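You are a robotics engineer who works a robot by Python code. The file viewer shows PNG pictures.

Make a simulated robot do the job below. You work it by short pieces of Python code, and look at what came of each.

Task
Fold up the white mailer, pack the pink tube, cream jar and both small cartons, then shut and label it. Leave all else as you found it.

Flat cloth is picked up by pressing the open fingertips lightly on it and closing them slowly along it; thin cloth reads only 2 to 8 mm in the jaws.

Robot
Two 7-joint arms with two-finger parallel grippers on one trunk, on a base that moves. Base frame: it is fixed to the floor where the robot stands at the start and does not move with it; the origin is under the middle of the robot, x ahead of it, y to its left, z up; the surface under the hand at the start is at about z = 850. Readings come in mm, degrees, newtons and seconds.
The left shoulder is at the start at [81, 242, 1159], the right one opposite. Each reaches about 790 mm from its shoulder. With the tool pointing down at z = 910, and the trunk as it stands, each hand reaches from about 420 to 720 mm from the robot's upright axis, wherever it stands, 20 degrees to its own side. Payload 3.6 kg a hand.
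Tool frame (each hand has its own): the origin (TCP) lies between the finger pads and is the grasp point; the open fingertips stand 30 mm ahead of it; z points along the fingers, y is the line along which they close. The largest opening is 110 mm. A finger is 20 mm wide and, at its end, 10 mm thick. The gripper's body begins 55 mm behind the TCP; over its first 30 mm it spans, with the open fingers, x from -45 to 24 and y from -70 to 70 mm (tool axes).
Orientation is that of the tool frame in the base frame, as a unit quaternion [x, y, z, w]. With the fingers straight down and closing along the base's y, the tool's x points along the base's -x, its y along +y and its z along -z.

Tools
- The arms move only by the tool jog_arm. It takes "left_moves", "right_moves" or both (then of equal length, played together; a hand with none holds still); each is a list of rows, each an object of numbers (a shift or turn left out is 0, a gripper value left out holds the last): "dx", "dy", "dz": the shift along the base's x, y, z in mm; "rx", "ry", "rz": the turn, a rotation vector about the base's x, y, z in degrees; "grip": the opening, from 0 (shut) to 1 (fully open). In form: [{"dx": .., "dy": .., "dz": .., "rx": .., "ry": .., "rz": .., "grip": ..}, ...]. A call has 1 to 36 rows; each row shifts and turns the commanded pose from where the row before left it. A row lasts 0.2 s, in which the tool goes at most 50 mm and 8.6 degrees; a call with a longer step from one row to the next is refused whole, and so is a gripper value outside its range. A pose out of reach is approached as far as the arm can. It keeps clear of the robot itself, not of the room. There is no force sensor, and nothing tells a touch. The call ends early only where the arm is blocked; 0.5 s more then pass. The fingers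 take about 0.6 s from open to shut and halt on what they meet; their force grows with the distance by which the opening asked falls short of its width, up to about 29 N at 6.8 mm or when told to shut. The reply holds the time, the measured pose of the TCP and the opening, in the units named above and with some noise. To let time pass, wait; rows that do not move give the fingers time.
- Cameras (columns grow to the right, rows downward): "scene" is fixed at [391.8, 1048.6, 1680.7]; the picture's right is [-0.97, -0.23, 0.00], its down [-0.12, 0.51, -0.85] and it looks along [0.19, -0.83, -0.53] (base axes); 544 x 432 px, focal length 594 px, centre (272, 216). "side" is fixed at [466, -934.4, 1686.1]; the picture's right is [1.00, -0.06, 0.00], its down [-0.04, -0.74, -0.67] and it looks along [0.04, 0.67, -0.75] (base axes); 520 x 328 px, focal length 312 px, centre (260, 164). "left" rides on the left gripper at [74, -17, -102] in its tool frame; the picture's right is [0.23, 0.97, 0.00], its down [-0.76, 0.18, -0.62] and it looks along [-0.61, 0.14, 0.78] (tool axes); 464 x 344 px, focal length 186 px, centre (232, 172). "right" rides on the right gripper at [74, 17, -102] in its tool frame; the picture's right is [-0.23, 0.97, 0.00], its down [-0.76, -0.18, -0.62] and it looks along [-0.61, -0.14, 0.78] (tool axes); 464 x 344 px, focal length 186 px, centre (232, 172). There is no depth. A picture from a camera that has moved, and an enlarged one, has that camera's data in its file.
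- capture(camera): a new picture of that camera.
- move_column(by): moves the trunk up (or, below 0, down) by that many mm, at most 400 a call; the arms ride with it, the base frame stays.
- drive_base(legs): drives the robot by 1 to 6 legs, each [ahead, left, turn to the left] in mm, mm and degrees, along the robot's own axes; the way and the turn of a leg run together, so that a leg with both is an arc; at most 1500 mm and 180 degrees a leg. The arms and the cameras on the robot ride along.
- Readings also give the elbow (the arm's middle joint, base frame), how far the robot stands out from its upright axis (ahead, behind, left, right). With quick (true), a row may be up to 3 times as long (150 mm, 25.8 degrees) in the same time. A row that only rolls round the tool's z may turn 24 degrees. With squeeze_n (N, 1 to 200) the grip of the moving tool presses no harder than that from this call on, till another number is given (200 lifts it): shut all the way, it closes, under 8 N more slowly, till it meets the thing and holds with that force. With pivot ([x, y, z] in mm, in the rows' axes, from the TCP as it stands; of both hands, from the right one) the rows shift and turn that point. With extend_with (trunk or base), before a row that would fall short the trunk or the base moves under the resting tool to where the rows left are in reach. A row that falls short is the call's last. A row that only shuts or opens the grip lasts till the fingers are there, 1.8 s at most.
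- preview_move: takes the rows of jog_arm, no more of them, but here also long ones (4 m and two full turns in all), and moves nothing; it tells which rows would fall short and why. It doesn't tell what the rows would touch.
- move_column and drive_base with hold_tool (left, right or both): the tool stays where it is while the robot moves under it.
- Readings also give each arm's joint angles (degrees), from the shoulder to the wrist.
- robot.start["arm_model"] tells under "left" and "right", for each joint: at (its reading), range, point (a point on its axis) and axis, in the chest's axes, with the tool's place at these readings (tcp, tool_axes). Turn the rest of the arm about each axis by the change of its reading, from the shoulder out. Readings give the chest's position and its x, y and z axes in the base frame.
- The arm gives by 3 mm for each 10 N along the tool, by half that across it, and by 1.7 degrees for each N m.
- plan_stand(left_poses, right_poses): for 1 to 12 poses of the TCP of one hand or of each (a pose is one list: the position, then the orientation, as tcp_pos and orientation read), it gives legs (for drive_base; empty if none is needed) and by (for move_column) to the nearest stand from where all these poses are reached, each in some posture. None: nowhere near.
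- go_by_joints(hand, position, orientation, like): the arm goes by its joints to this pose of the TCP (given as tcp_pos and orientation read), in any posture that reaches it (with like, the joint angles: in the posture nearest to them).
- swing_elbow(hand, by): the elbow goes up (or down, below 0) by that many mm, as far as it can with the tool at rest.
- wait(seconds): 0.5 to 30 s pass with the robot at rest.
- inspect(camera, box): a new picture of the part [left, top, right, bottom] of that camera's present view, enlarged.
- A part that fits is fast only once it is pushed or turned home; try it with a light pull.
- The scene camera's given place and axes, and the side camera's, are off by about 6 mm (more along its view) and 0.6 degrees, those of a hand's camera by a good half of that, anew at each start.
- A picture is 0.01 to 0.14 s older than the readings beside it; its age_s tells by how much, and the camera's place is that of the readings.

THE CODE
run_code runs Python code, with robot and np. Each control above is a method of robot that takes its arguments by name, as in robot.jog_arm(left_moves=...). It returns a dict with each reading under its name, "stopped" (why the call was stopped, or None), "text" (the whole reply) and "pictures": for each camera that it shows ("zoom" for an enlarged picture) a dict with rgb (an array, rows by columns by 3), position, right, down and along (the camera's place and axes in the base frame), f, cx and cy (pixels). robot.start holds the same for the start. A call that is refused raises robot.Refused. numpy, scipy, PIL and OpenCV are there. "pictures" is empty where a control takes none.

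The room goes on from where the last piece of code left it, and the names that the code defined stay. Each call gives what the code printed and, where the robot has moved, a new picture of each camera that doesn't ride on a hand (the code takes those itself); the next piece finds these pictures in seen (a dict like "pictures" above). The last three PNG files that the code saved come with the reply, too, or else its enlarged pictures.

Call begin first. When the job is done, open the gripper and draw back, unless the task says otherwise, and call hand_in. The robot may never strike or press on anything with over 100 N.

Request:
begin()

```text
The code runs in /workdir/runs/start0.
clock: 0.0
left_tcp_pos: [343.1, -59.0, 1063.5]
left_orientation: [0.0, 1.0, 0.0, 0.0]
left_opening: 110.2
left_joint angles: [122.3, 2.8, -92.2, 105.5, 142.3, -100.1, 131.8]
left_elbow: [371.7, 228.3, 1276.3]
right_tcp_pos: [194.0, -579.6, 1104.8]
right_orientation: [0.0, 1.0, 0.0, -0.001]
right_opening: 110.0
right_joint angles: [114.7, 15.2, 70.4, 112.8, 28.7, 121.7, 6.2]
right_elbow: [363.3, -349.5, 1246.3]
trunk travel left (down, up): [-275.0, 488.0]
robot x, y, heading: [0.3, 0.5, 0.1]
stands out: [439.0, 276.0, 301.0, 650.0]
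chest position: [61.3, -0.3, 1161.8]
chest axes: [[0.9852, 0.0, -0.1713], [0.0, 1.0, 0.0002], [0.1713, -0.0002, 0.9852]]
at 0 s; pictures: scene, side
```

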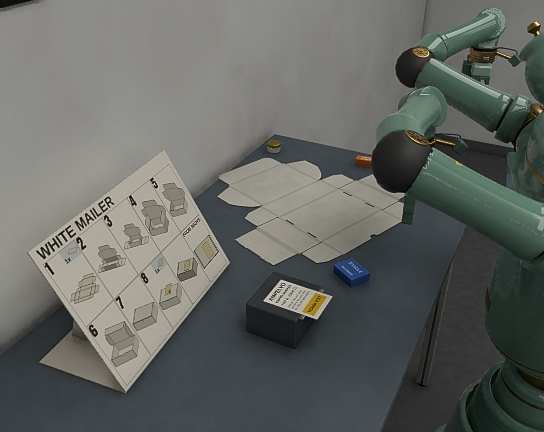

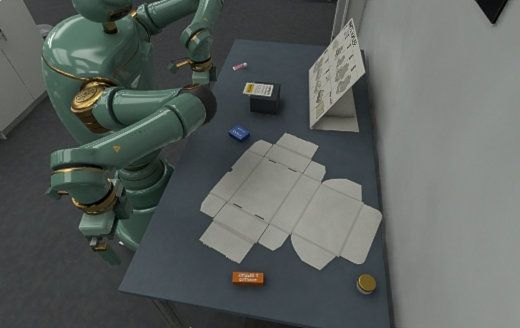

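```python
r=robot.inspect(camera="scene", box=[20,140,240,400])
from PIL import Image
Image.fromarray(r['pictures']['zoom']['rgb']).save('a.png')
r=robot.inspect(camera="side", box=[190,120,400,310])
Image.fromarray(r['pictures']['zoom']['rgb']).save('b.png')
r=robot.inspect(camera="scene", box=[200,130,430,350])
Image.fromarray(r['pictures']['zoom']['rgb']).save('c.png')
print(r['text'])
print(robot.start['arm_model'])
print(robot.start.keys())
```

```text
1.96 times; it has an f, cx and cy of its own
{'left': {'at': [122.3, 2.81, -92.24, 105.51, 142.28, -100.07, 131.8], 'range': [[-66.0, 170.0], [-23.0, 147.0], [-147.0, 147.0], [2.0, 144.0], [-164.0, 164.0], [-164.0, 164.0], [-172.0, 172.0]], 'point': [[19.4, 173.9, 0.2], [19.4, 242.0, 0.1], [98.4, 246.6, 50.1], [284.5, 228.2, 166.6], [293.4, 131.9, 167.8], [261.0, -59.0, 138.5], [270.4, -59.0, 84.4]], 'axis': [[0.0, -1.0, 0.0002], [-0.5348, 0.0002, 0.845], [-0.844, -0.0491, -0.5341], [0.5327, 0.0389, -0.8454], [0.1657, 0.9748, 0.1493], [-0.7217, 0.5773, 0.382], [-0.1713, 0.0004, 0.9852]], 'slides': [False, False, False, False, False, False, False], 'tcp': [293.5, -59.0, -48.6], 'tool_axes': [[-0.9852, -0.0001, -0.1713], [0.0, 1.0, -0.0004], [0.1713, -0.0004, -0.9852]]}, 'right': {'at': [114.74, 15.23, 70.41, 112.82, 28.65, 121.68, 6.17], 'range': [[-66.0, 170.0], [-23.0, 147.0], [-147.0, 147.0], [2.0, 144.0], [-164.0, 164.0], [-164.0, 164.0], [-172.0, 172.0]], 'point': [[19.4, -173.4, 0.2], [19.4, -241.5, 0.2], [101.4, -266.0, 38.1], [282.1, -349.9, 132.3], [239.1, -435.1, 148.0], [106.7, -579.2, 153.6], [116.1, -579.2, 99.4]], 'axis': [[0.0, -1.0, 0.0002], [0.419, -0.0002, -0.908], [0.8761, -0.2626, 0.4043], [0.3148, -0.3238, -0.8922], [-0.6764, -0.736, 0.0284], [0.1774, -0.861, -0.4767], [0.1712, -0.0002, -0.9852]],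 'slides': [False, False, False, False, False, False, False], 'tcp': [139.2, -579.2, -33.6], 'tool_axes': [[-0.9852, -0.0001, -0.1712], [0.0, 1.0, -0.0002], [0.1712, -0.0002, -0.9852]]}}
dict_keys(['stopped', 'text', 'clock', 'left_tcp_pos', 'left_orientation', 'left_opening', 'left_joint angles', 'left_elbow', 'right_tcp_pos', 'right_orientation', 'right_opening', 'right_joint angles', 'right_elbow', 'trunk travel left (down, up)', 'robot x, y, heading', 'stands out', 'chest position', 'chest axes', 'pictures', 'arm_model'])
at 0 s; pictures: a.png, b.png, c.png
```

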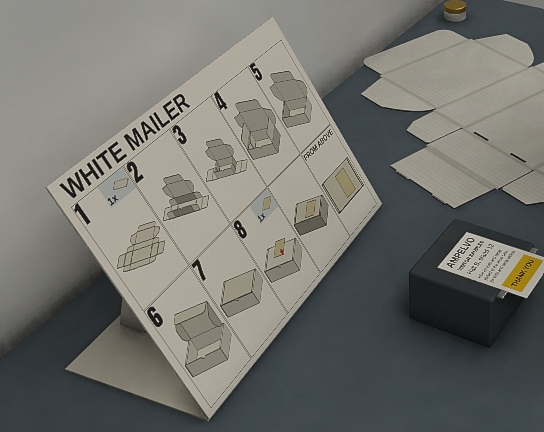

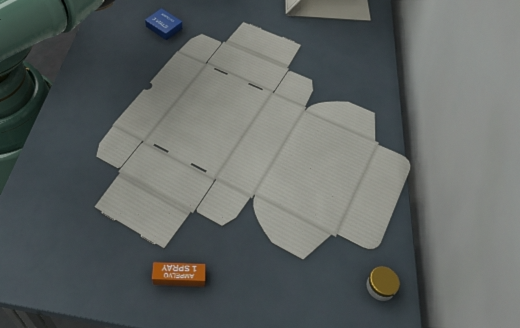

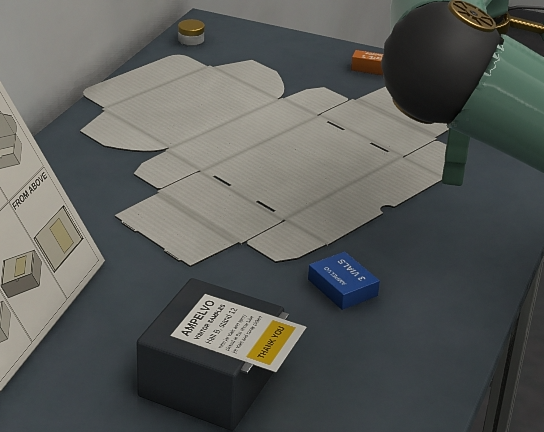

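```python
import cv2
from scipy.spatial.transform import Rotation as Rot
def save(p,name,scale=1):
    im=Image.fromarray(p['rgb'] if isinstance(p,dict) else p)
    if scale!=1: im=im.resize((int(im.width*scale),int(im.height*scale)),Image.LANCZOS)
    im.save(name)
def cap(c):
    return robot.capture(camera=c)['pictures'][c]
def zoom(c,box):
    return robot.inspect(camera=c,box=[int(b) for b in box])['pictures']['zoom']
L=cap('left');R=cap('right')
save(L,'a.png',2);save(R,'b.png',2)
z1=zoom('scene',[55,215,145,305]);z2=zoom('scene',[120,170,210,260]);z3=zoom('scene',[90,285,180,375]);z4=zoom('scene',[145,220,235,310])
print(z1['rgb'].shape,{k:v for k,v in z1.items() if k!='rgb'})
save(np.vstack([np.hstack([z1['rgb'],z2['rgb']]),np.hstack([z3['rgb'],z4['rgb']])]),'c.png',1.3)
```

```text
(432, 544, 3) {'position': array([ 391.8, 1048.6, 1680.7]), 'right': array([-0.9744, -0.225 ,  0.    ]), 'down': array([-0.1182,  0.5121, -0.8508]), 'along': array([ 0.1914, -0.829 , -0.5255]), 'f': 2848.6, 'cx': 1097.6, 'cy': 4.8, 'age_s': 0.039}
at 0 s; pictures: a.png, b.png, c.png
```

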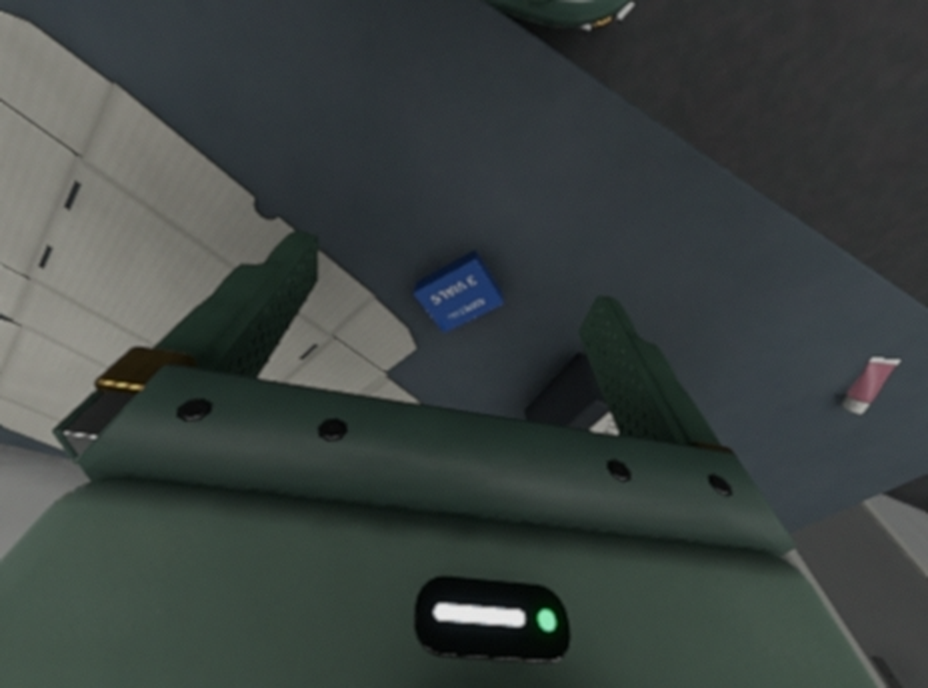

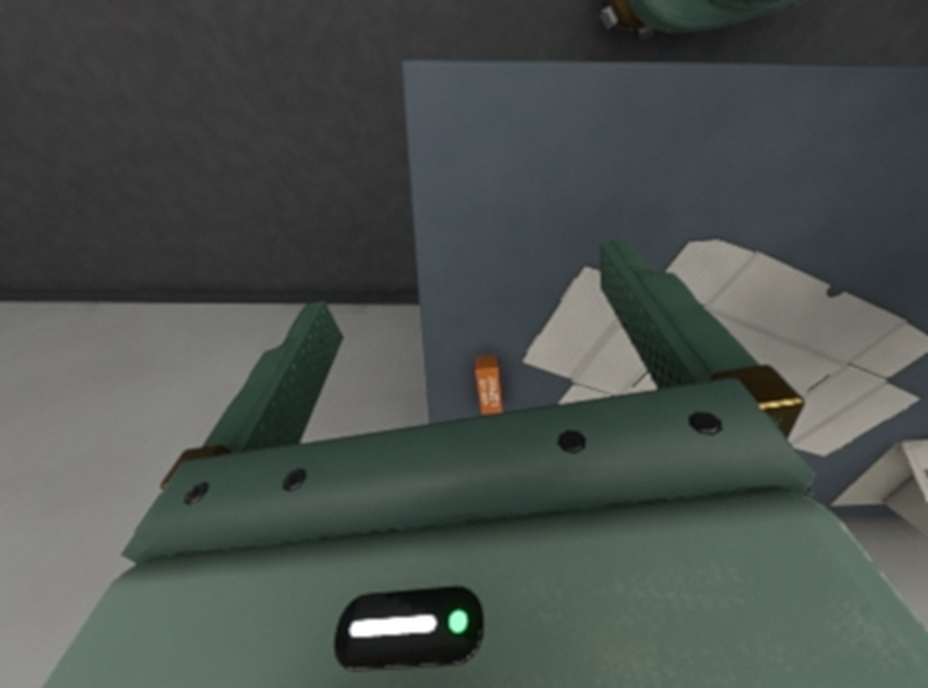

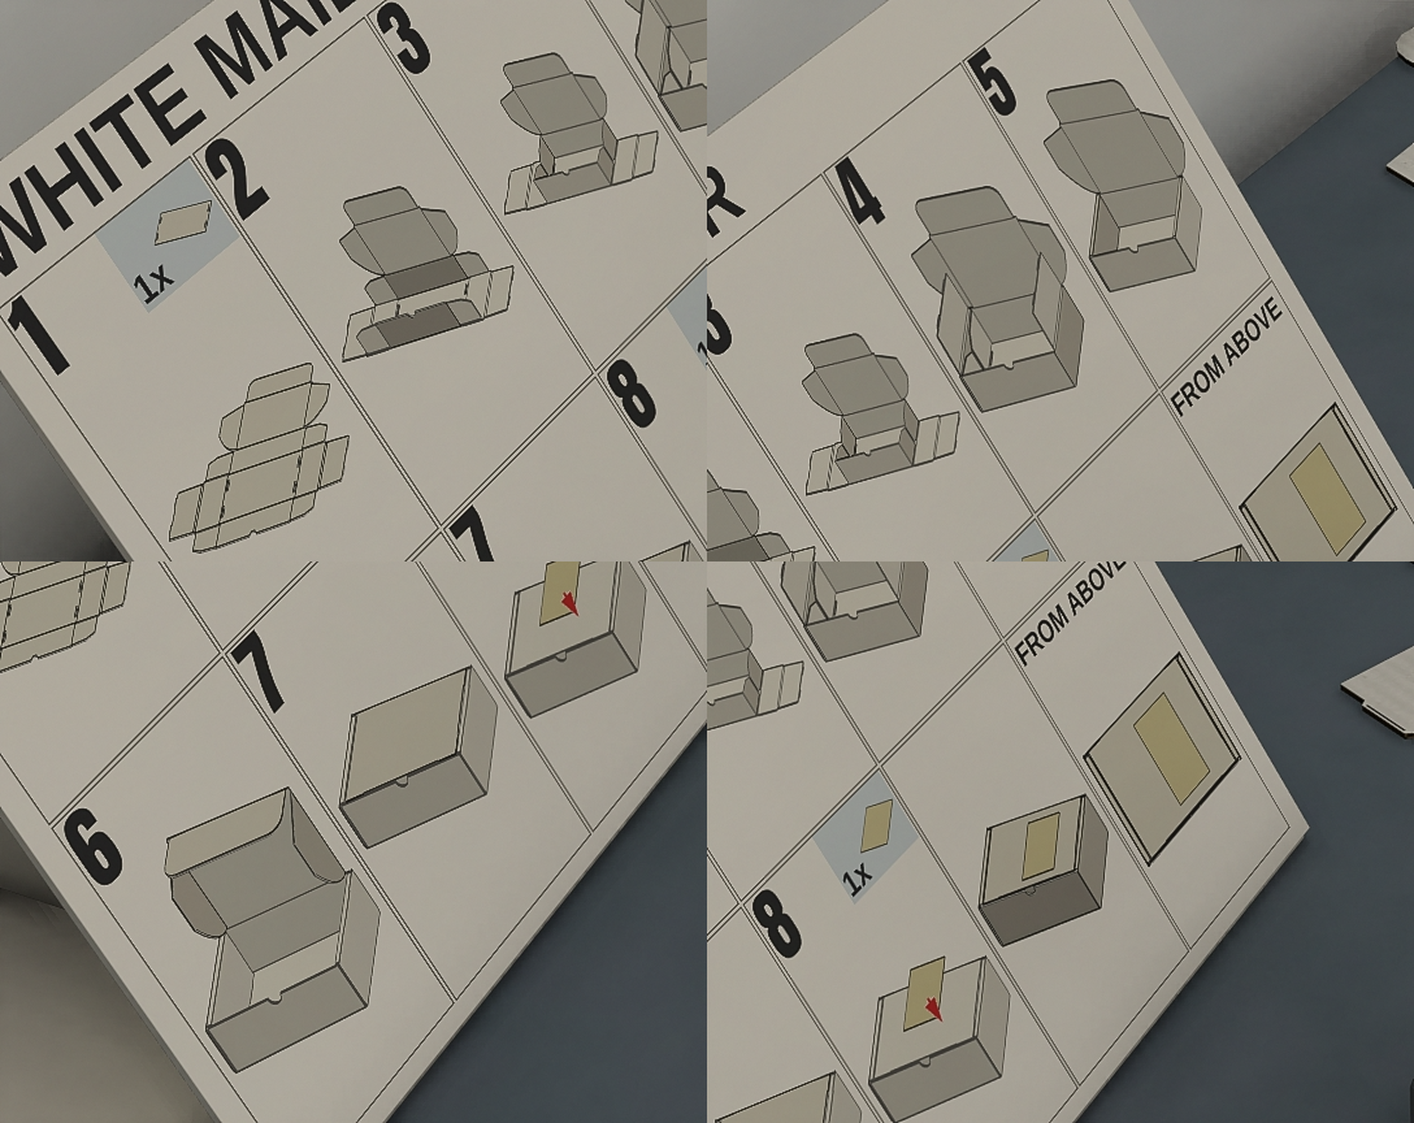

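```python
def proj(p,P):
    P=np.asarray(P,float); d=P-np.asarray(p['position'])
    z=d@np.asarray(p['along'])
    return np.stack([p['cx']+p['f']*(d@np.asarray(p['right']))/z, p['cy']+p['f']*(d@np.asarray(p['down']))/z],-1)
def ray(p,u,v):
    d=np.asarray(p['along'])+np.asarray(p['right'])*(u-p['cx'])/p['f']+np.asarray(p['down'])*(v-p['cy'])/p['f']
    return np.asarray(p['position'],float),d/np.linalg.norm(d)
def onz(p,u,v,z):
    o,d=ray(p,u,v); return o+d*(z-o[2])/d[2]
def tri(obs):
    A=np.zeros((3,3));b=np.zeros(3)
    rs=[ray(p,u,v) for p,u,v in obs]
    for o,d in rs:
        M=np.eye(3)-np.outer(d,d);A+=M;b+=M@o
    X=np.linalg.solve(A,b)
    return X,[float(np.linalg.norm(np.cross(X-o,d))) for o,d in rs]
def ortho(ps,x0,x1,y0,y1,z,s=1.5,grid=50):
    # picture: up = +x, left = +y
    if isinstance(ps,dict): ps=[ps]
    W=int((y1-y0)*s);H=int((x1-x0)*s)
    yy,xx=np.meshgrid(y1-(np.arange(W)+.5)/s,x1-(np.arange(H)+.5)/s)
    P=np.stack([xx,yy,np.full_like(xx,z)],-1)
    out=np.zeros((H,W,3),np.uint8)
    for p in ps:
        uv=proj(p,P)-0.5
        h,w=p['rgb'].shape[:2]
        m=(uv[...,0]>=0)&(uv[...,0]<=w-1)&(uv[...,1]>=0)&(uv[...,1]<=h-1)&((P-p['position'])@p['along']>0)
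        im=cv2.remap(np.ascontiguousarray(p['rgb']),uv[...,0].astype(np.float32),uv[...,1].astype(np.float32),cv2.INTER_CUBIC)
        out[m]=im[m]
    if grid:
        for x in np.arange(np.ceil(x0/grid)*grid,x1,grid):
            v=int((x1-x)*s); cv2.line(out,(0,v),(12,v),(255,255,0),1); cv2.putText(out,str(int(x)),(14,v+4),0,0.4,(255,255,0),1)
            for y in np.arange(np.ceil(y0/grid)*grid,y1,grid):
                u=int((y1-y)*s); cv2.drawMarker(out,(u,v),(255,0,0),0,5,1)
        for y in np.arange(np.ceil(y0/grid)*grid,y1,grid):
            u=int((y1-y)*s); cv2.putText(out,str(int(y)),(u-14,12),0,0.4,(255,255,0),1)
    return out
def tiles(c,box,nx,ny):
    ps=[]
    w=(box[2]-box[0])/nx;h=(box[3]-box[1])/ny
    for i in range(nx):
        for j in range(ny):
            ps.append(zoom(c,[box[0]+i*w-2,box[1]+j*h-2,box[0]+(i+1)*w+2,box[1]+(j+1)*h+2]))
    return ps
sd=cap('side');sc=cap('scene')
T_side=tiles('side',[190,120,400,310],2,3)
T_scene=tiles('scene',[205,130,430,290],3,2)
save(ortho([sd]+T_side,150,900,-700,100,850,1.5),'a.png')
save(ortho([sc]+T_scene,150,900,-700,100,850,1.5),'b.png')
save(ortho([sd],0,1000,-800,900,850,0.7,100),'c.png')
```

```text
at 0 s; pictures: a.png, b.png, c.png
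```

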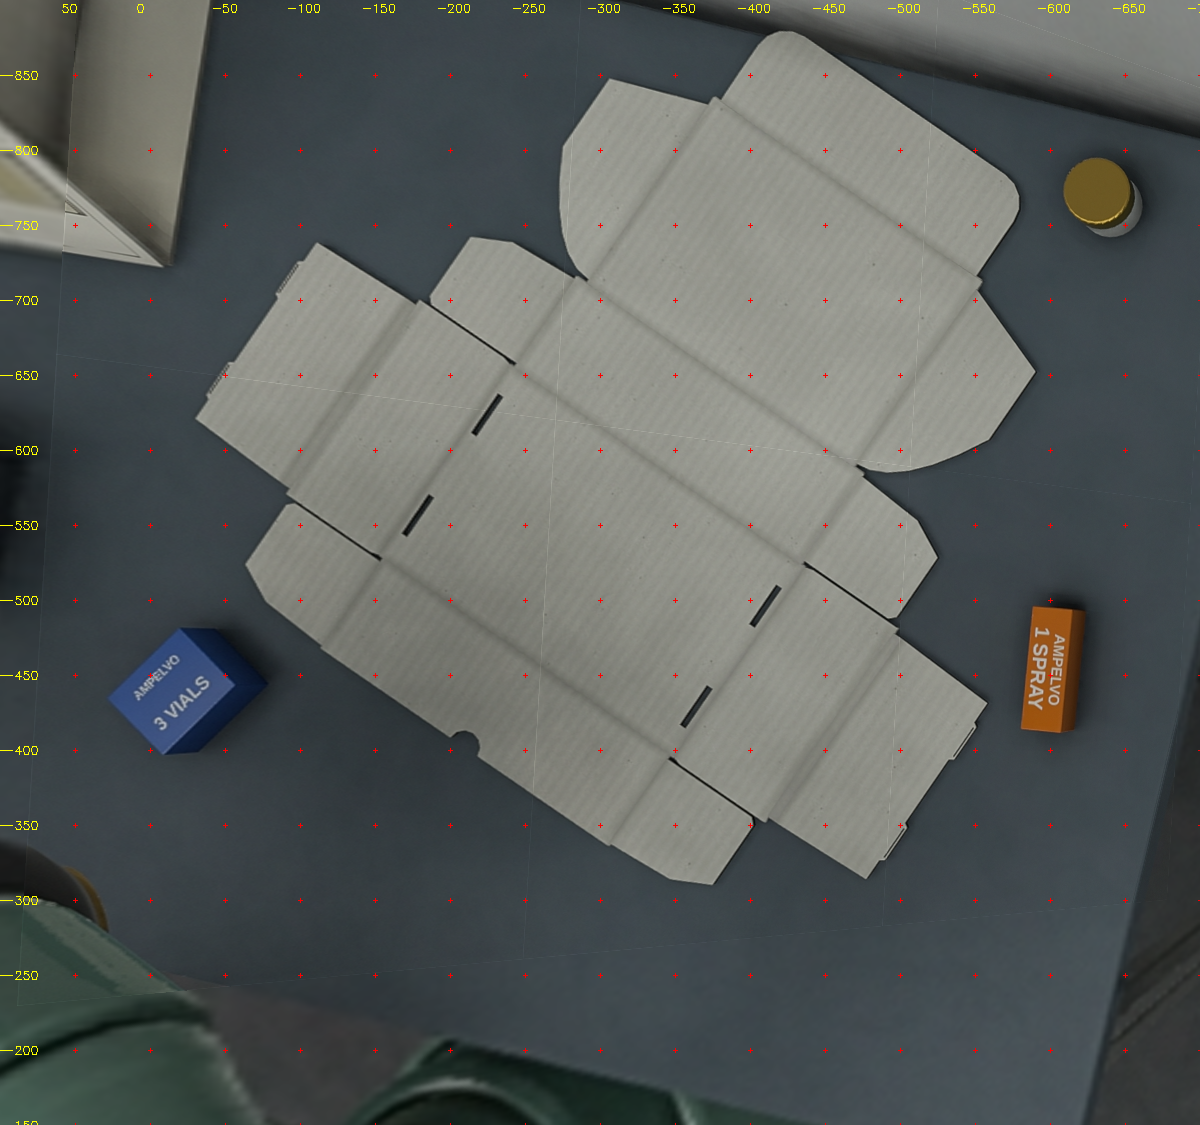

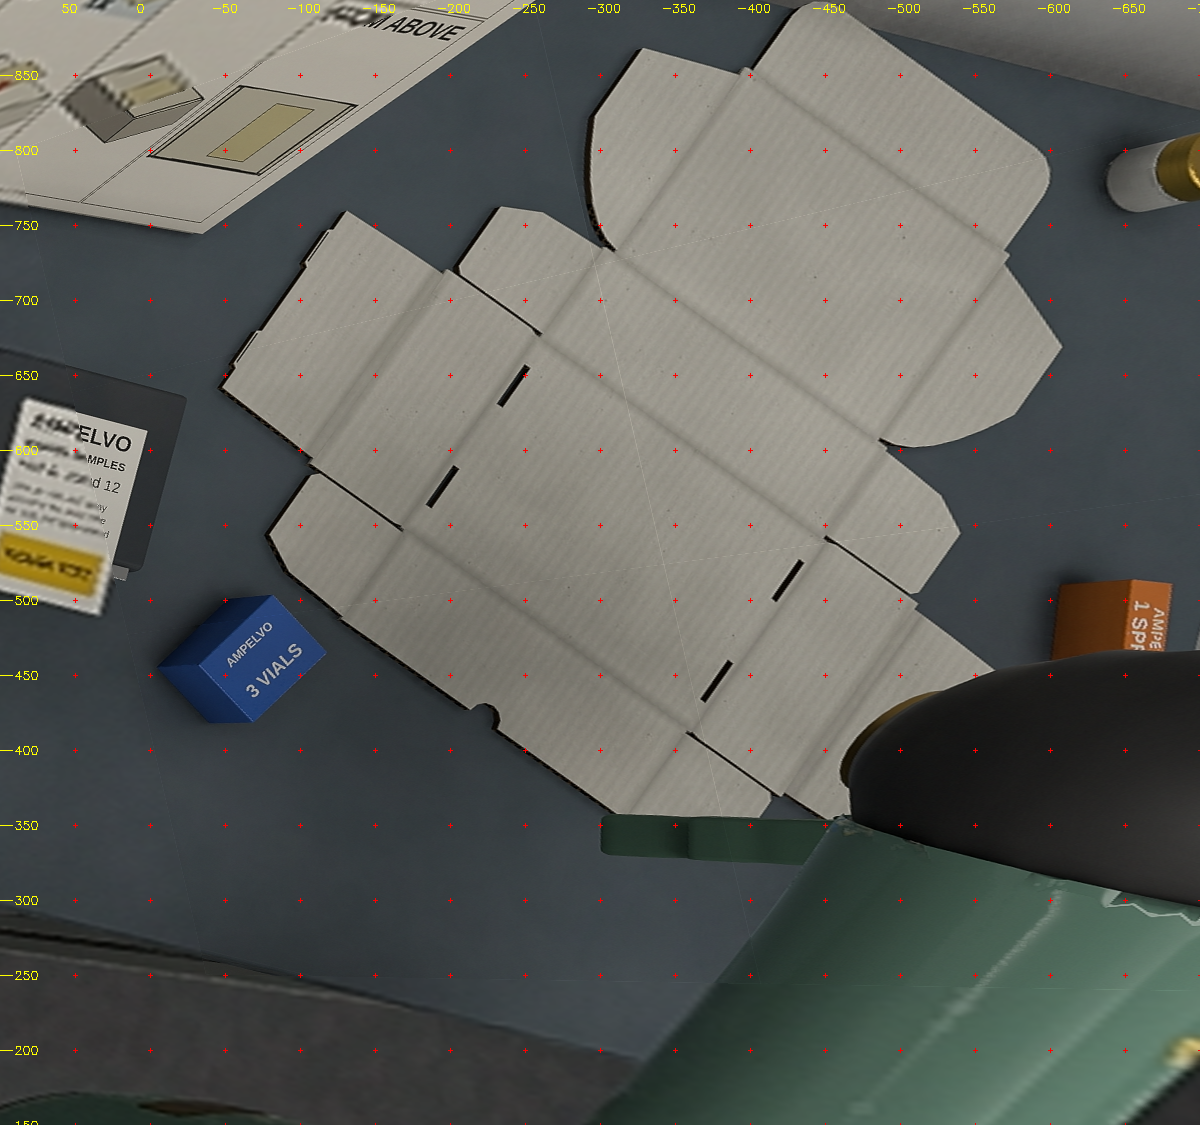

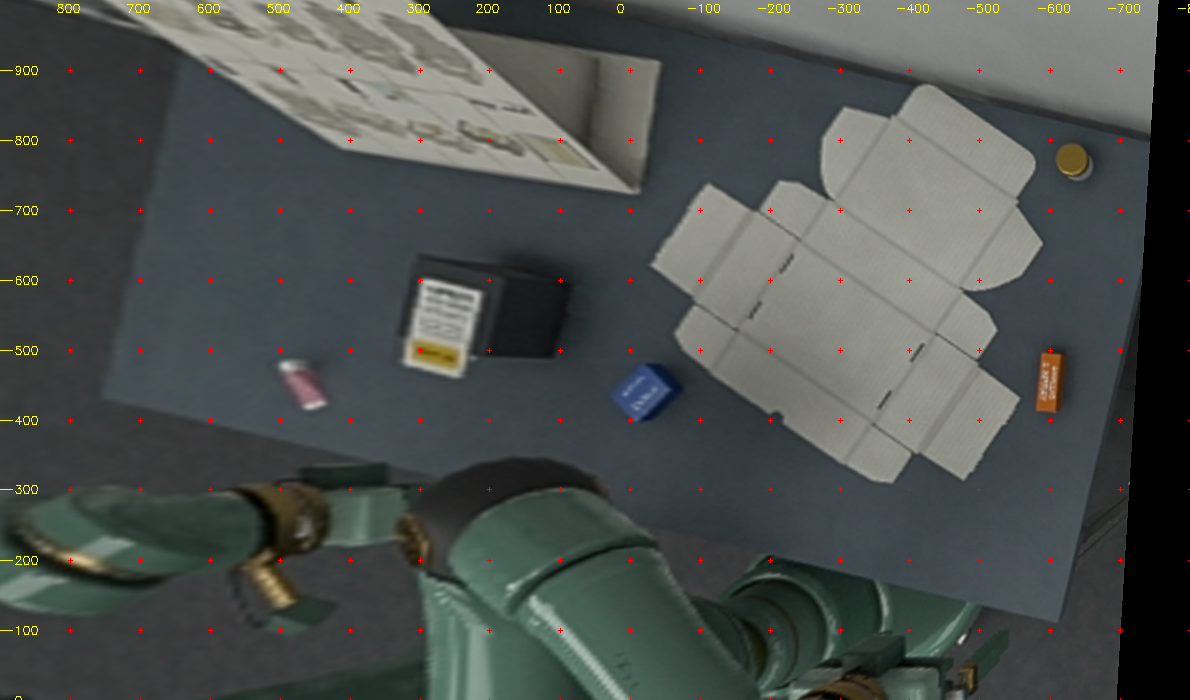

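```python
np.set_printoptions(precision=1,suppress=True,linewidth=160)
ST={}
CMD={}
GR={'left':1.0,'right':1.0}
def upd(r):
    for k,v in r.items():
        if k not in('pictures','text'): ST[k]=v
    return r
def meas(h): return np.array(ST[h+'_tcp_pos'],float),Rot.from_quat(ST[h+'_orientation'])
def sync(hs=('left','right')):
    for h in hs: CMD[h]=meas(h)
upd(robot.start);sync()
def mkrows(h,wps,step,ang,ns=None):
    p,R=CMD[h];rows=[];cnt=[]
    g=GR[h]
    for i,w in enumerate(wps):
        p1=p if w[0] is None else np.array(w[0],float)
        R1=R if len(w)<2 or w[1] is None else w[1]
        g1=g if len(w)<3 or w[2] is None else w[2]
        rv=np.degrees((R1*R.inv()).as_rotvec())
        n=max(1,int(np.ceil(max(np.linalg.norm(p1-p)/step,np.linalg.norm(rv)/ang)-1e-6)))
        if ns is not None: n=ns[i]
        cnt.append(n)
        for k in range(n):
            d=(p1-p)/n
            row=dict(dx=float(d[0]),dy=float(d[1]),dz=float(d[2]),rx=float(rv[0]/n),ry=float(rv[1]/n),rz=float(rv[2]/n))
            if g1!=g: row['grip']=float(np.clip(g+(g1-g)*(k+1)/n,0,1))
            rows.append(row)
        p,R,g=p1,R1,g1
    return rows,cnt
def apply_rows(h,rows):
    p,R=CMD[h]
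    for r in rows:
        p=p+np.array([r.get('dx',0),r.get('dy',0),r.get('dz',0)])
        R=Rot.from_rotvec(np.radians([r.get('rx',0),r.get('ry',0),r.get('rz',0)]))*R
        if 'grip' in r: GR[h]=r['grip']
    CMD[h]=(p,R)
def err(h):
    p,R=meas(h);return p-CMD[h][0],np.degrees((R*CMD[h][1].inv()).as_rotvec())
class Stop(Exception): pass
def plan(left,right,step,ang):
    rows={}
    if left and right and len(left)==len(right):
        c1=mkrows('left',left,step,ang)[1];c2=mkrows('right',right,step,ang)[1]
        ns=[max(a,b) for a,b in zip(c1,c2)]
        rows['left']=mkrows('left',left,step,ang,ns)[0];rows['right']=mkrows('right',right,step,ang,ns)[0]
    else:
        if left: rows['left']=mkrows('left',left,step,ang)[0]
        if right: rows['right']=mkrows('right',right,step,ang)[0]
        n=max(len(v) for v in rows.values())
        for v in rows.values(): v+= [dict(dx=0.0)]*(n-len(v))
    return rows
def go(left=None,right=None,step=35,ang=8,quiet=True,**kw):
    rows=plan(left,right,step,ang)
    n=max(len(v) for v in rows.values())
    for i in range(0,n,36):
        r=upd(robot.jog_arm(**{h+'_moves':v[i:i+36] for h,v in rows.items()},**kw))
        for h,v in rows.items(): apply_rows(h,v[i:i+36])
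        if r['stopped']:
            print(r['text']); sync(list(rows)); raise Stop(r['stopped'])
    if not quiet: print(r['text'])
    return r
def prev(left=None,right=None):
    rows=plan(left,right,1e4,170)
    return robot.preview_move(**{h+'_moves':v for h,v in rows.items()})['text']
DOWN=Rot.from_quat([0,1,0,0])
def Rz(a): return Rot.from_euler('z',a,degrees=True)
print(prev(left=[([380,230,1120],DOWN)],right=[([330,-300,1120],DOWN)]))
r=go(left=[([380,230,1120],DOWN)],right=[([330,-300,1120],DOWN)],quiet=False)
print(err('left'),err('right'))
for i in range(4):
    upd(robot.wait(seconds=0.5));print(ST['left_tcp_pos'],ST['left_orientation'],ST['robot x, y, heading'])
```

```text
right hand would fall short: row 1 (row 1: joint 2, 6 at its end (1 is at the shoulder); short by 81.0 mm and 0.0 degrees; another posture of the arm reaches the last pose; with extend_with the robot looks for a place from which the rows are in reach)
clock: 2.6
left_tcp_pos: [370.5, 165.1, 1107.8]
left_orientation: [0.0, 1.0, 0.0, -0.001]
left_opening: 110.2
left_joint angles: [128.4, 45.3, -93.3, 124.9, 153.4, -113.1, 116.8]
left_elbow: [293.6, 444.7, 1270.7]
right_tcp_pos: [293.9, -373.9, 1117.0]
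right_orientation: [0.0, 1.0, 0.0, -0.001]
right_opening: 110.0
right_joint angles: [96.7, -23.5, 51.8, 133.7, -9.2, 163.4, -9.4]
right_elbow: [377.9, -136.9, 1160.4]
right hand out of reach, approached as far as the arm can: row 7 (row 7: joint 2, 6 at its end (1 is at the shoulder); short by 13.0 mm and 0.0 degrees)
left joints allow a turn about the tool's z of: [310.0, -90.0]
right joints allow a turn about the tool's z of: [180.0, -160.0]
trunk travel left (down, up): [-275.0, 488.0]
robot x, y, heading: [0.3, 0.5, 0.1]
stands out: [446.0, 276.0, 506.0, 444.0]
chest position: [61.2, 0.0, 1162.1]
chest axes: [[0.9853, 0.0, -0.171], [0.0, 1.0, 0.0], [0.171, 0.0, 0.9853]]
(array([ -9.5, -64.9, -12.2]), array([0. , 0.1, 0. ])) (array([-36.1, -73.9,  -3. ]), array([0. , 0.1, 0. ]))
[370.5, 165.1, 1107.9] [0.0, 1.0, 0.0, -0.001] [0.3, 0.5, 0.1]
[370.5, 165.0, 1107.9] [0.0, 1.0, 0.0, -0.001] [0.3, 0.5, 0.1]
[370.5, 165.0, 1107.9] [0.0, 1.0, 0.0, -0.001] [0.3, 0.5, 0.1]
[370.5, 165.0, 1107.9] [0.0, 1.0, 0.0, -0.001] [0.3, 0.5, 0.1]
at 5 s; pictures: scene, side
```

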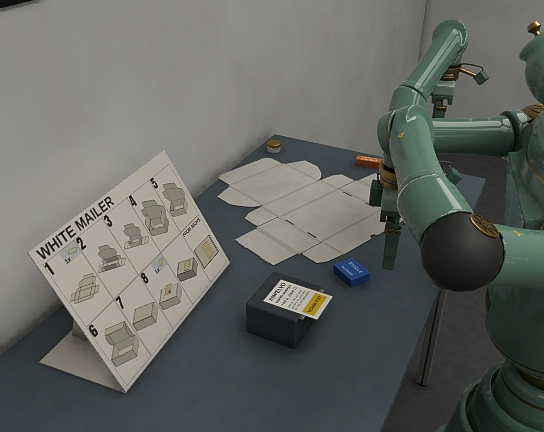

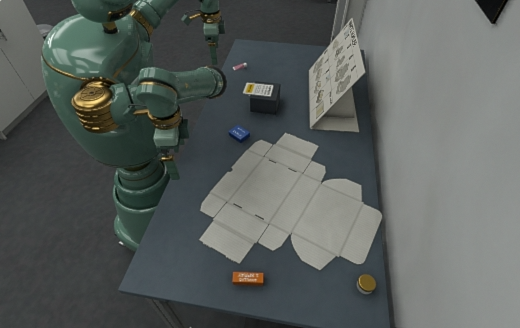

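```python
sync()
AM=robot.start['arm_model']
def chest():
    return np.array(ST['chest position'],float),np.array(ST['chest axes'],float).T
def rod(a,t):
    K=np.array([[0,-a[2],a[1]],[a[2],0,-a[0]],[-a[1],a[0],0]])
    return np.eye(3)+np.sin(t)*K+(1-np.cos(t))*K@K
_A={h:(np.array(AM[h]['at']),np.array(AM[h]['point']),np.array([np.array(a)/np.linalg.norm(a) for a in AM[h]['axis']]),np.array(AM[h]['tcp']),np.array(AM[h]['tool_axes']).T,np.array(AM[h]['range'])) for h in AM}
def fk(h,q,ch=None,full=False):
    at,pt,ax,tcp,ta,rg=_A[h]
    c,C=ch or chest()
    R=C.copy();t=c.copy();P=[];W=[]
    for i in range(7):
        P.append(R@pt[i]+t);W.append(R@ax[i])
        Ri=rod(ax[i],np.radians(q[i]-at[i]))
        t=R@(pt[i]-Ri@pt[i])+t;R=R@Ri
    if full: return R@tcp+t,R@ta,np.array(P),np.array(W)
    return R@tcp+t,R@ta
def ik(h,p,R,q0,ch=None,it=80,center=0.0):
    rg=_A[h][5];q=np.array(q0,float);Rm=R.as_matrix();mid=rg.mean(1);half=(rg[:,1]-rg[:,0])/2
    for k in range(it):
        x,X,P,W=fk(h,q,ch,True)
        e=np.r_[(p-x)/200,Rot.from_matrix(Rm@X.T).as_rotvec()]
        J=np.vstack([np.cross(W,x-P).T/200,W.T])
        Ji=J.T@np.linalg.inv(J@J.T+1e-3*np.eye(6))
        dq=Ji@e
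        if center and k<it-10:
            g=-center*((q-mid)/half)**5
            dq+=(np.eye(7)-np.linalg.pinv(J)@J)@g
        elif np.linalg.norm(e)<1e-4: break
        m=np.abs(dq).max()
        if m>0.3: dq*=0.3/m
        q=np.clip(q+np.degrees(dq),rg[:,0],rg[:,1])
    return q,np.linalg.norm(e),P
for h in('left','right'):
    x,X=fk(h,ST[h+'_joint angles']);print(h,x,ST[h+'_tcp_pos'],X.round(2).tolist())
rng=np.random.default_rng(0)
def sols(h,p,R,ch=None,n=30):
    rg=_A[h][5];out=[]
    for i in range(n):
        q,e,P=ik(h,np.array(p,float),R,rng.uniform(rg[:,0],rg[:,1]),ch,100,0.3)
        if e<2e-3 and not any(np.abs(q-o[0]).max()<25 for o in out):
            out.append((q,np.min(np.minimum(q-rg[:,0],rg[:,1]-q)),P[3]))
    return sorted(out,key=lambda o:-o[1])
c,C=chest()
for dz in(0,150):
  for h,s in(('left',1),('right',-1)):
    print(dz,h)
    for o in sols(h,[500,s*130,900],DOWN,(c+[0,0,dz],C)): print('  ',o[0],round(o[1]),o[2])
```

```text
left [ 369.3  165.4 1108.1] [370.5, 165.0, 1107.9] [[-1.0, -0.0, -0.0], [-0.0, 1.0, -0.0], [0.0, -0.0, -1.0]]
right [ 292.1 -373.6 1117. ] [293.9, -374.0, 1117.0] [[-1.0, -0.0, -0.0], [-0.0, 1.0, 0.0], [0.0, 0.0, -1.0]]
0 left
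   [  91.1   31.6  -90.9   97.5  114.3 -103.4   98.5] 47 [ 357.8  380.8 1116.1]
   [ 106.4   29.  -111.5   97.5 -110.9   84.5 -137.7] 34 [ 365.5  369.6 1181. ]
0 right
   [  91.1   31.7  -90.8   97.5  114.3 -103.4   98.5] 46 [ 357.8 -380.8 1116. ]
   [ 106.4   29.1 -111.5   97.5 -110.9   84.5 -137.7] 34 [ 365.5 -369.6 1181.1]
150 left
   [  61.3   25.1  -73.3   83.6   87.8 -102.3   86.6] 48 [ 315.8  349.2 1132.3]
   [  46.1   17.1  -48.    83.6   78.4 -120.7   84. ] 40 [ 276.1  312.8 1074.9]
   [  88.5   23.3 -115.1   83.5 -117.7   70.3 -134.6] 32 [ 369.   341.  1238.6]
   [ 31.1 -14.9  -3.1  83.5 117.1 134.1 135. ] 8 [ 216.7  160.4 1038.9]
150 right
   [ 66.4  26.3 -81.   83.6  90.2 -96.5  86.7] 49 [ 326.9 -353.7 1151.5]
   [  88.5   23.4 -115.1   83.6 -117.7   70.2 -134.5] 32 [ 369.  -341.1 1238.7]
   [ 31.1 -14.8  -3.   83.6 117.1 134.2 135. ] 8 [ 216.7 -160.2 1038.9]
at 5 s; pictures: none, as the robot has not moved
```

```python
def go(left=None,right=None,step=35,ang=8,quiet=True,check=True,**kw):
    rows=plan(left,right,step,ang)
    n=max(len(v) for v in rows.values())
    if check:
        t=robot.preview_move(**{h+'_moves':v[:36] for h,v in rows.items()})['text']
        if 'short' in t and 'fall short' in t and not t.startswith('no'):
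            raise Stop('PREVIEW '+t)
    for i in range(0,n,36):
        r=upd(robot.jog_arm(**{h+'_moves':v[i:i+36] for h,v in rows.items()},**kw))
        for h,v in rows.items(): apply_rows(h,v[i:i+36])
        if r['stopped'] or 'out of reach' in r['text'] or 'blocked' in r['text']:
            print(r['text']); sync(list(rows)); raise Stop(r['stopped'])
    if not quiet: print(r['text'])
    return r
print(prev(left=[([400,200,1100],DOWN)]))
r=upd(robot.move_column(by=130));print(r['text']);sync()
q,e,P=ik('right',np.array([420,-280,1150.]),DOWN,[100,30,-90,110,140,-110,110],None,100,0.3);print(q,e)
r=upd(robot.go_by_joints(hand='right',position=[420,-280,1150],orientation=[0,1,0,0],like=[float(a) for a in q]));print(r['text']);sync()
```

```text
every row is in reach
clock: 6.8
left_tcp_pos: [373.1, 165.4, 1237.4]
left_orientation: [0.0, 1.0, 0.0, 0.001]
left_opening: 110.2
left_joint angles: [131.7, 41.7, -107.5, 117.7, 150.4, -103.2, 102.8]
left_elbow: [252.9, 427.1, 1435.3]
right_tcp_pos: [263.8, -373.3, 1266.7]
right_orientation: [0.0, 0.999, 0.002, 0.044]
right_opening: 110.0
right_joint angles: [96.3, -23.3, 52.1, 133.2, -9.6, 164.0, -9.6]
right_elbow: [341.8, -140.1, 1317.7]
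trunk travel left (down, up): [-405.0, 358.0]
robot x, y, heading: [0.4, 0.5, 0.1]
stands out: [425.0, 276.0, 498.0, 445.0]
chest position: [27.7, -0.1, 1290.3]
chest axes: [[0.9975, 0.0, -0.0712], [0.0, 1.0, -0.0001], [0.0712, 0.0001, 0.9975]]
the right hand was carried 31.0 mm aside
[ 106.7   59.4  -96.1  113.5  134.5 -112.2   90.5] 1.3564198466092147e-12
clock: 13.3
left_tcp_pos: [371.5, 165.4, 1238.3]
left_orientation: [0.001, 1.0, 0.0, -0.001]
left_opening: 110.2
left_joint angles: [131.0, 41.7, -107.6, 117.5, 150.1, -102.9, 102.5]
left_elbow: [251.6, 428.2, 1439.7]
right_tcp_pos: [420.7, -279.8, 1151.5]
right_orientation: [-0.001, 1.0, 0.001, 0.0]
right_opening: 110.0
right_joint angles: [105.0, 59.3, -95.0, 113.2, 133.7, -112.1, 90.4]
right_elbow: [226.1, -497.3, 1327.0]
trunk travel left (down, up): [-405.0, 358.0]
robot x, y, heading: [0.3, 0.5, 0.1]
stands out: [474.0, 276.0, 498.0, 562.0]
chest position: [24.2, 0.5, 1293.7]
chest axes: [[0.9977, 0.0, -0.0683], [0.0, 1.0, 0.0], [0.0683, 0.0, 0.9977]]
at 13 s; pictures: scene, side
```

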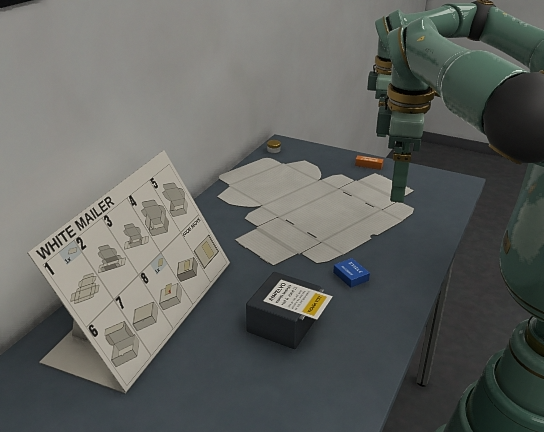

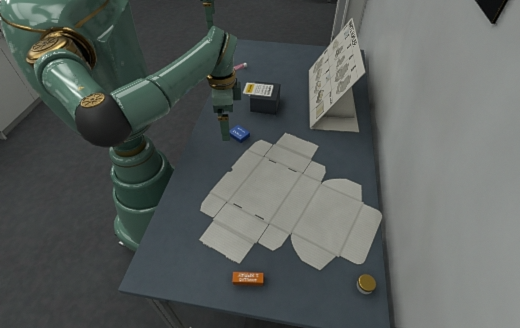

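```python
go(left=[([420,220,1150],DOWN)])
r=upd(robot.drive_base(legs=[[0,0,-13],[0,-170,0]]));print(r['text']);sync()
save(cap('left'),'a.png',1.5);save(cap('right'),'b.png',1.5)
```

```text
clock: 17.1
left_tcp_pos: [419.8, -46.9, 1149.7]
left_orientation: [0.113, 0.994, 0.0, 0.001]
left_opening: 110.2
left_joint angles: [117.2, 48.4, -110.3, 113.5, 133.1, -98.3, 91.6]
left_elbow: [314.3, 215.9, 1375.3]
right_tcp_pos: [309.0, -531.1, 1149.6]
right_orientation: [0.112, 0.994, 0.001, 0.0]
right_opening: 110.0
right_joint angles: [104.9, 59.2, -94.9, 113.1, 133.7, -112.1, 90.3]
right_elbow: [71.9, -698.6, 1327.3]
trunk travel left (down, up): [-409.0, 355.0]
robot x, y, heading: [-38.8, -165.3, -13.0]
stands out: [474.0, 286.0, 530.0, 560.0]
chest position: [-13.4, -170.0, 1295.1]
chest axes: [[0.972, -0.2248, -0.0683], [0.2252, 0.9743, -0.0016], [0.0669, -0.0138, 0.9977]]
at 17 s; pictures: scene, side, a.png, b.png
```

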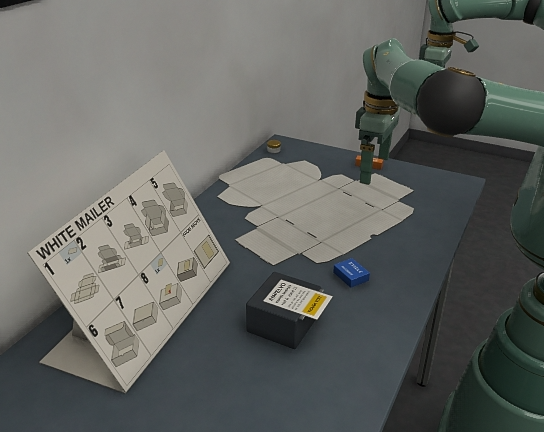

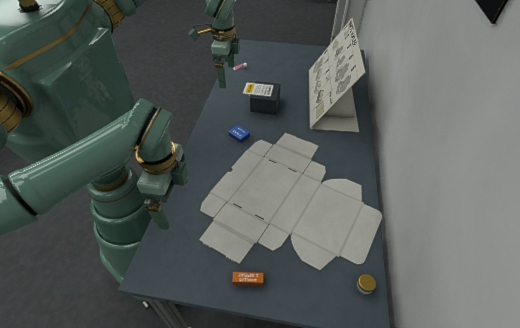

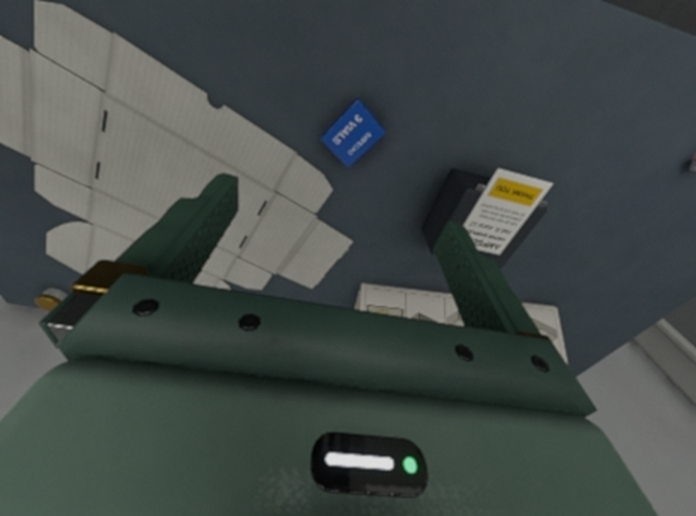

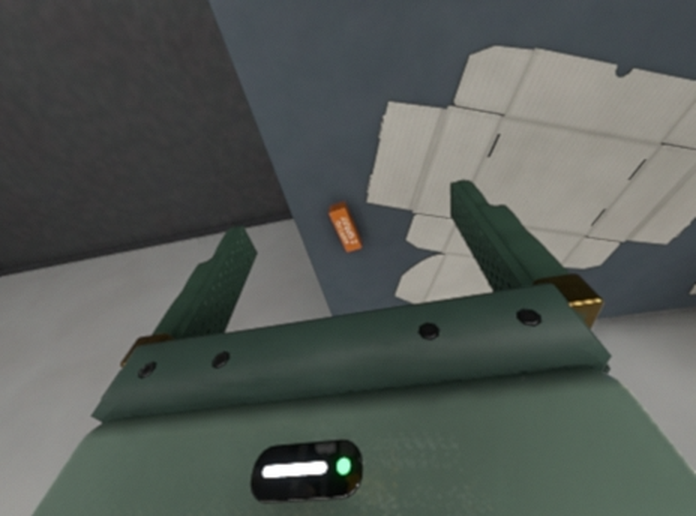

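```python
W0=np.array([-38.8,-165.3,850.0]);WR=Rz(-13.0)
def toW(p): return WR.inv().apply(np.asarray(p,float)-W0)
def toB(p): return WR.apply(np.asarray(p,float))+W0
def meas(h): return toW(ST[h+'_tcp_pos']),WR.inv()*Rot.from_quat(ST[h+'_orientation'])
def chest(): return toW(ST['chest position']),WR.inv().as_matrix()@np.array(ST['chest axes'],float).T
def rowsB(rows):
    out=[]
    for r in rows:
        d=WR.apply([r.get('dx',0),r.get('dy',0),r.get('dz',0)]);w=WR.apply([r.get('rx',0),r.get('ry',0),r.get('rz',0)])
        o=dict(dx=float(d[0]),dy=float(d[1]),dz=float(d[2]),rx=float(w[0]),ry=float(w[1]),rz=float(w[2]))
        if 'grip' in r:o['grip']=r['grip']
        out.append(o)
    return out
def go(left=None,right=None,step=35,ang=8,quiet=True,check=True,**kw):
    rows=plan(left,right,step,ang)
    n=max(len(v) for v in rows.values())
    for i in range(0,n,36):
        a={h+'_moves':rowsB(v[i:i+36]) for h,v in rows.items()}
        if check:
            t=robot.preview_move(**a)['text']
            if not t.startswith('every row is in reach'): raise Stop('PREVIEW '+t)
        r=upd(robot.jog_arm(**a,**kw))
        for h,v in rows.items(): apply_rows(h,v[i:i+36])
        if r['stopped'] or 'out of reach' in r['text'] or 'blocked' in r['text']:
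            print(r['text']); sync(list(rows)); raise Stop(r['stopped'])
    if not quiet: print(r['text'])
    return r
def prev(left=None,right=None):
    rows=plan(left,right,1e4,170)
    return robot.preview_move(**{h+'_moves':rowsB(v) for h,v in rows.items()})['text']
CAL={c:np.zeros(6) for c in('left','right','side','scene')}
def corr(raw,c6):
    M=raw['M0']@Rot.from_rotvec(c6[3:]).as_matrix()
    o=dict(raw);o['position']=raw['p0']+raw['M0']@c6[:3];o['right'],o['down'],o['along']=M.T
    return o
def fixp(p,c):
    p=dict(p);M=WR.inv().as_matrix()@np.array([p['right'],p['down'],p['along']],float).T
    U,_,Vt=np.linalg.svd(M)
    p['M0']=U@Vt;p['p0']=toW(p['position']);p['cam']=c
    return corr(p,CAL[c])
def cap(c): return fixp(robot.capture(camera=c)['pictures'][c],c)
def zoom(c,box): return fixp(robot.inspect(camera=c,box=[int(b) for b in box])['pictures']['zoom'],c)
sync();print(CMD['left'][0],CMD['right'][0])
T_side=tiles('side',[190,120,400,310],2,3);sd=cap('side')
T_scene=tiles('scene',[205,130,430,290],3,2);sc=cap('scene')
def Ry(a): return Rot.from_euler('y',a,degrees=True)
def Rx(a): return Rot.from_euler('x',a,degrees=True)
VW=[]
def shots(h):
    robot.wait(seconds=0.5)
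    return [cap(h),zoom(h,[0,0,232,172]),zoom(h,[232,0,464,172]),zoom(h,[116,20,348,192])]
go(left=[([420,330,280],DOWN)],right=[([480,-200,250],DOWN)])
VW.append(shots('right'))
for p,R in[([560,-60,200],Rz(30)*DOWN),([620,-60,150],Ry(-25)*DOWN),([620,-200,160],Rz(-25)*Ry(-15)*DOWN),([560,-120,120],Rz(60)*Ry(-10)*DOWN)]:
    try:
        go(right=[(p,R)]);VW.append(shots('right'))
    except Stop as e: print(p,e)
go(right=[([420,-330,280],DOWN)])
for p,R in[([480,200,250],DOWN),([560,60,200],Rz(-30)*DOWN),([620,60,150],Ry(-25)*DOWN),([600,150,160],Rz(15)*Ry(-15)*DOWN),([560,100,120],Rz(-60)*Ry(-10)*DOWN)]:
    try:
        go(left=[(p,R)]);VW.append(shots('left'))
    except Stop as e: print(p,e)
go(left=[([420,300,250],DOWN)])
print(err('left'),err('right'))
save(np.vstack([np.hstack([v[0]['rgb'] for v in VW[i:i+3]]) for i in (0,3,6)]),'a.png')
save(ortho([sd]+T_side,230,980,-400,350,3,1.5),'b.png')
```

```text
[420.2 218.5 299.7] [ 421.2 -278.2  299.6]
(array([ 0.4, -0.2, -0.4]), array([-0.1, -0.1,  0. ])) (array([-0.3, -2.2,  0.4]), array([ 0.2,  0.1, -0.2]))
at 44 s; pictures: scene, side, a.png, b.png
```

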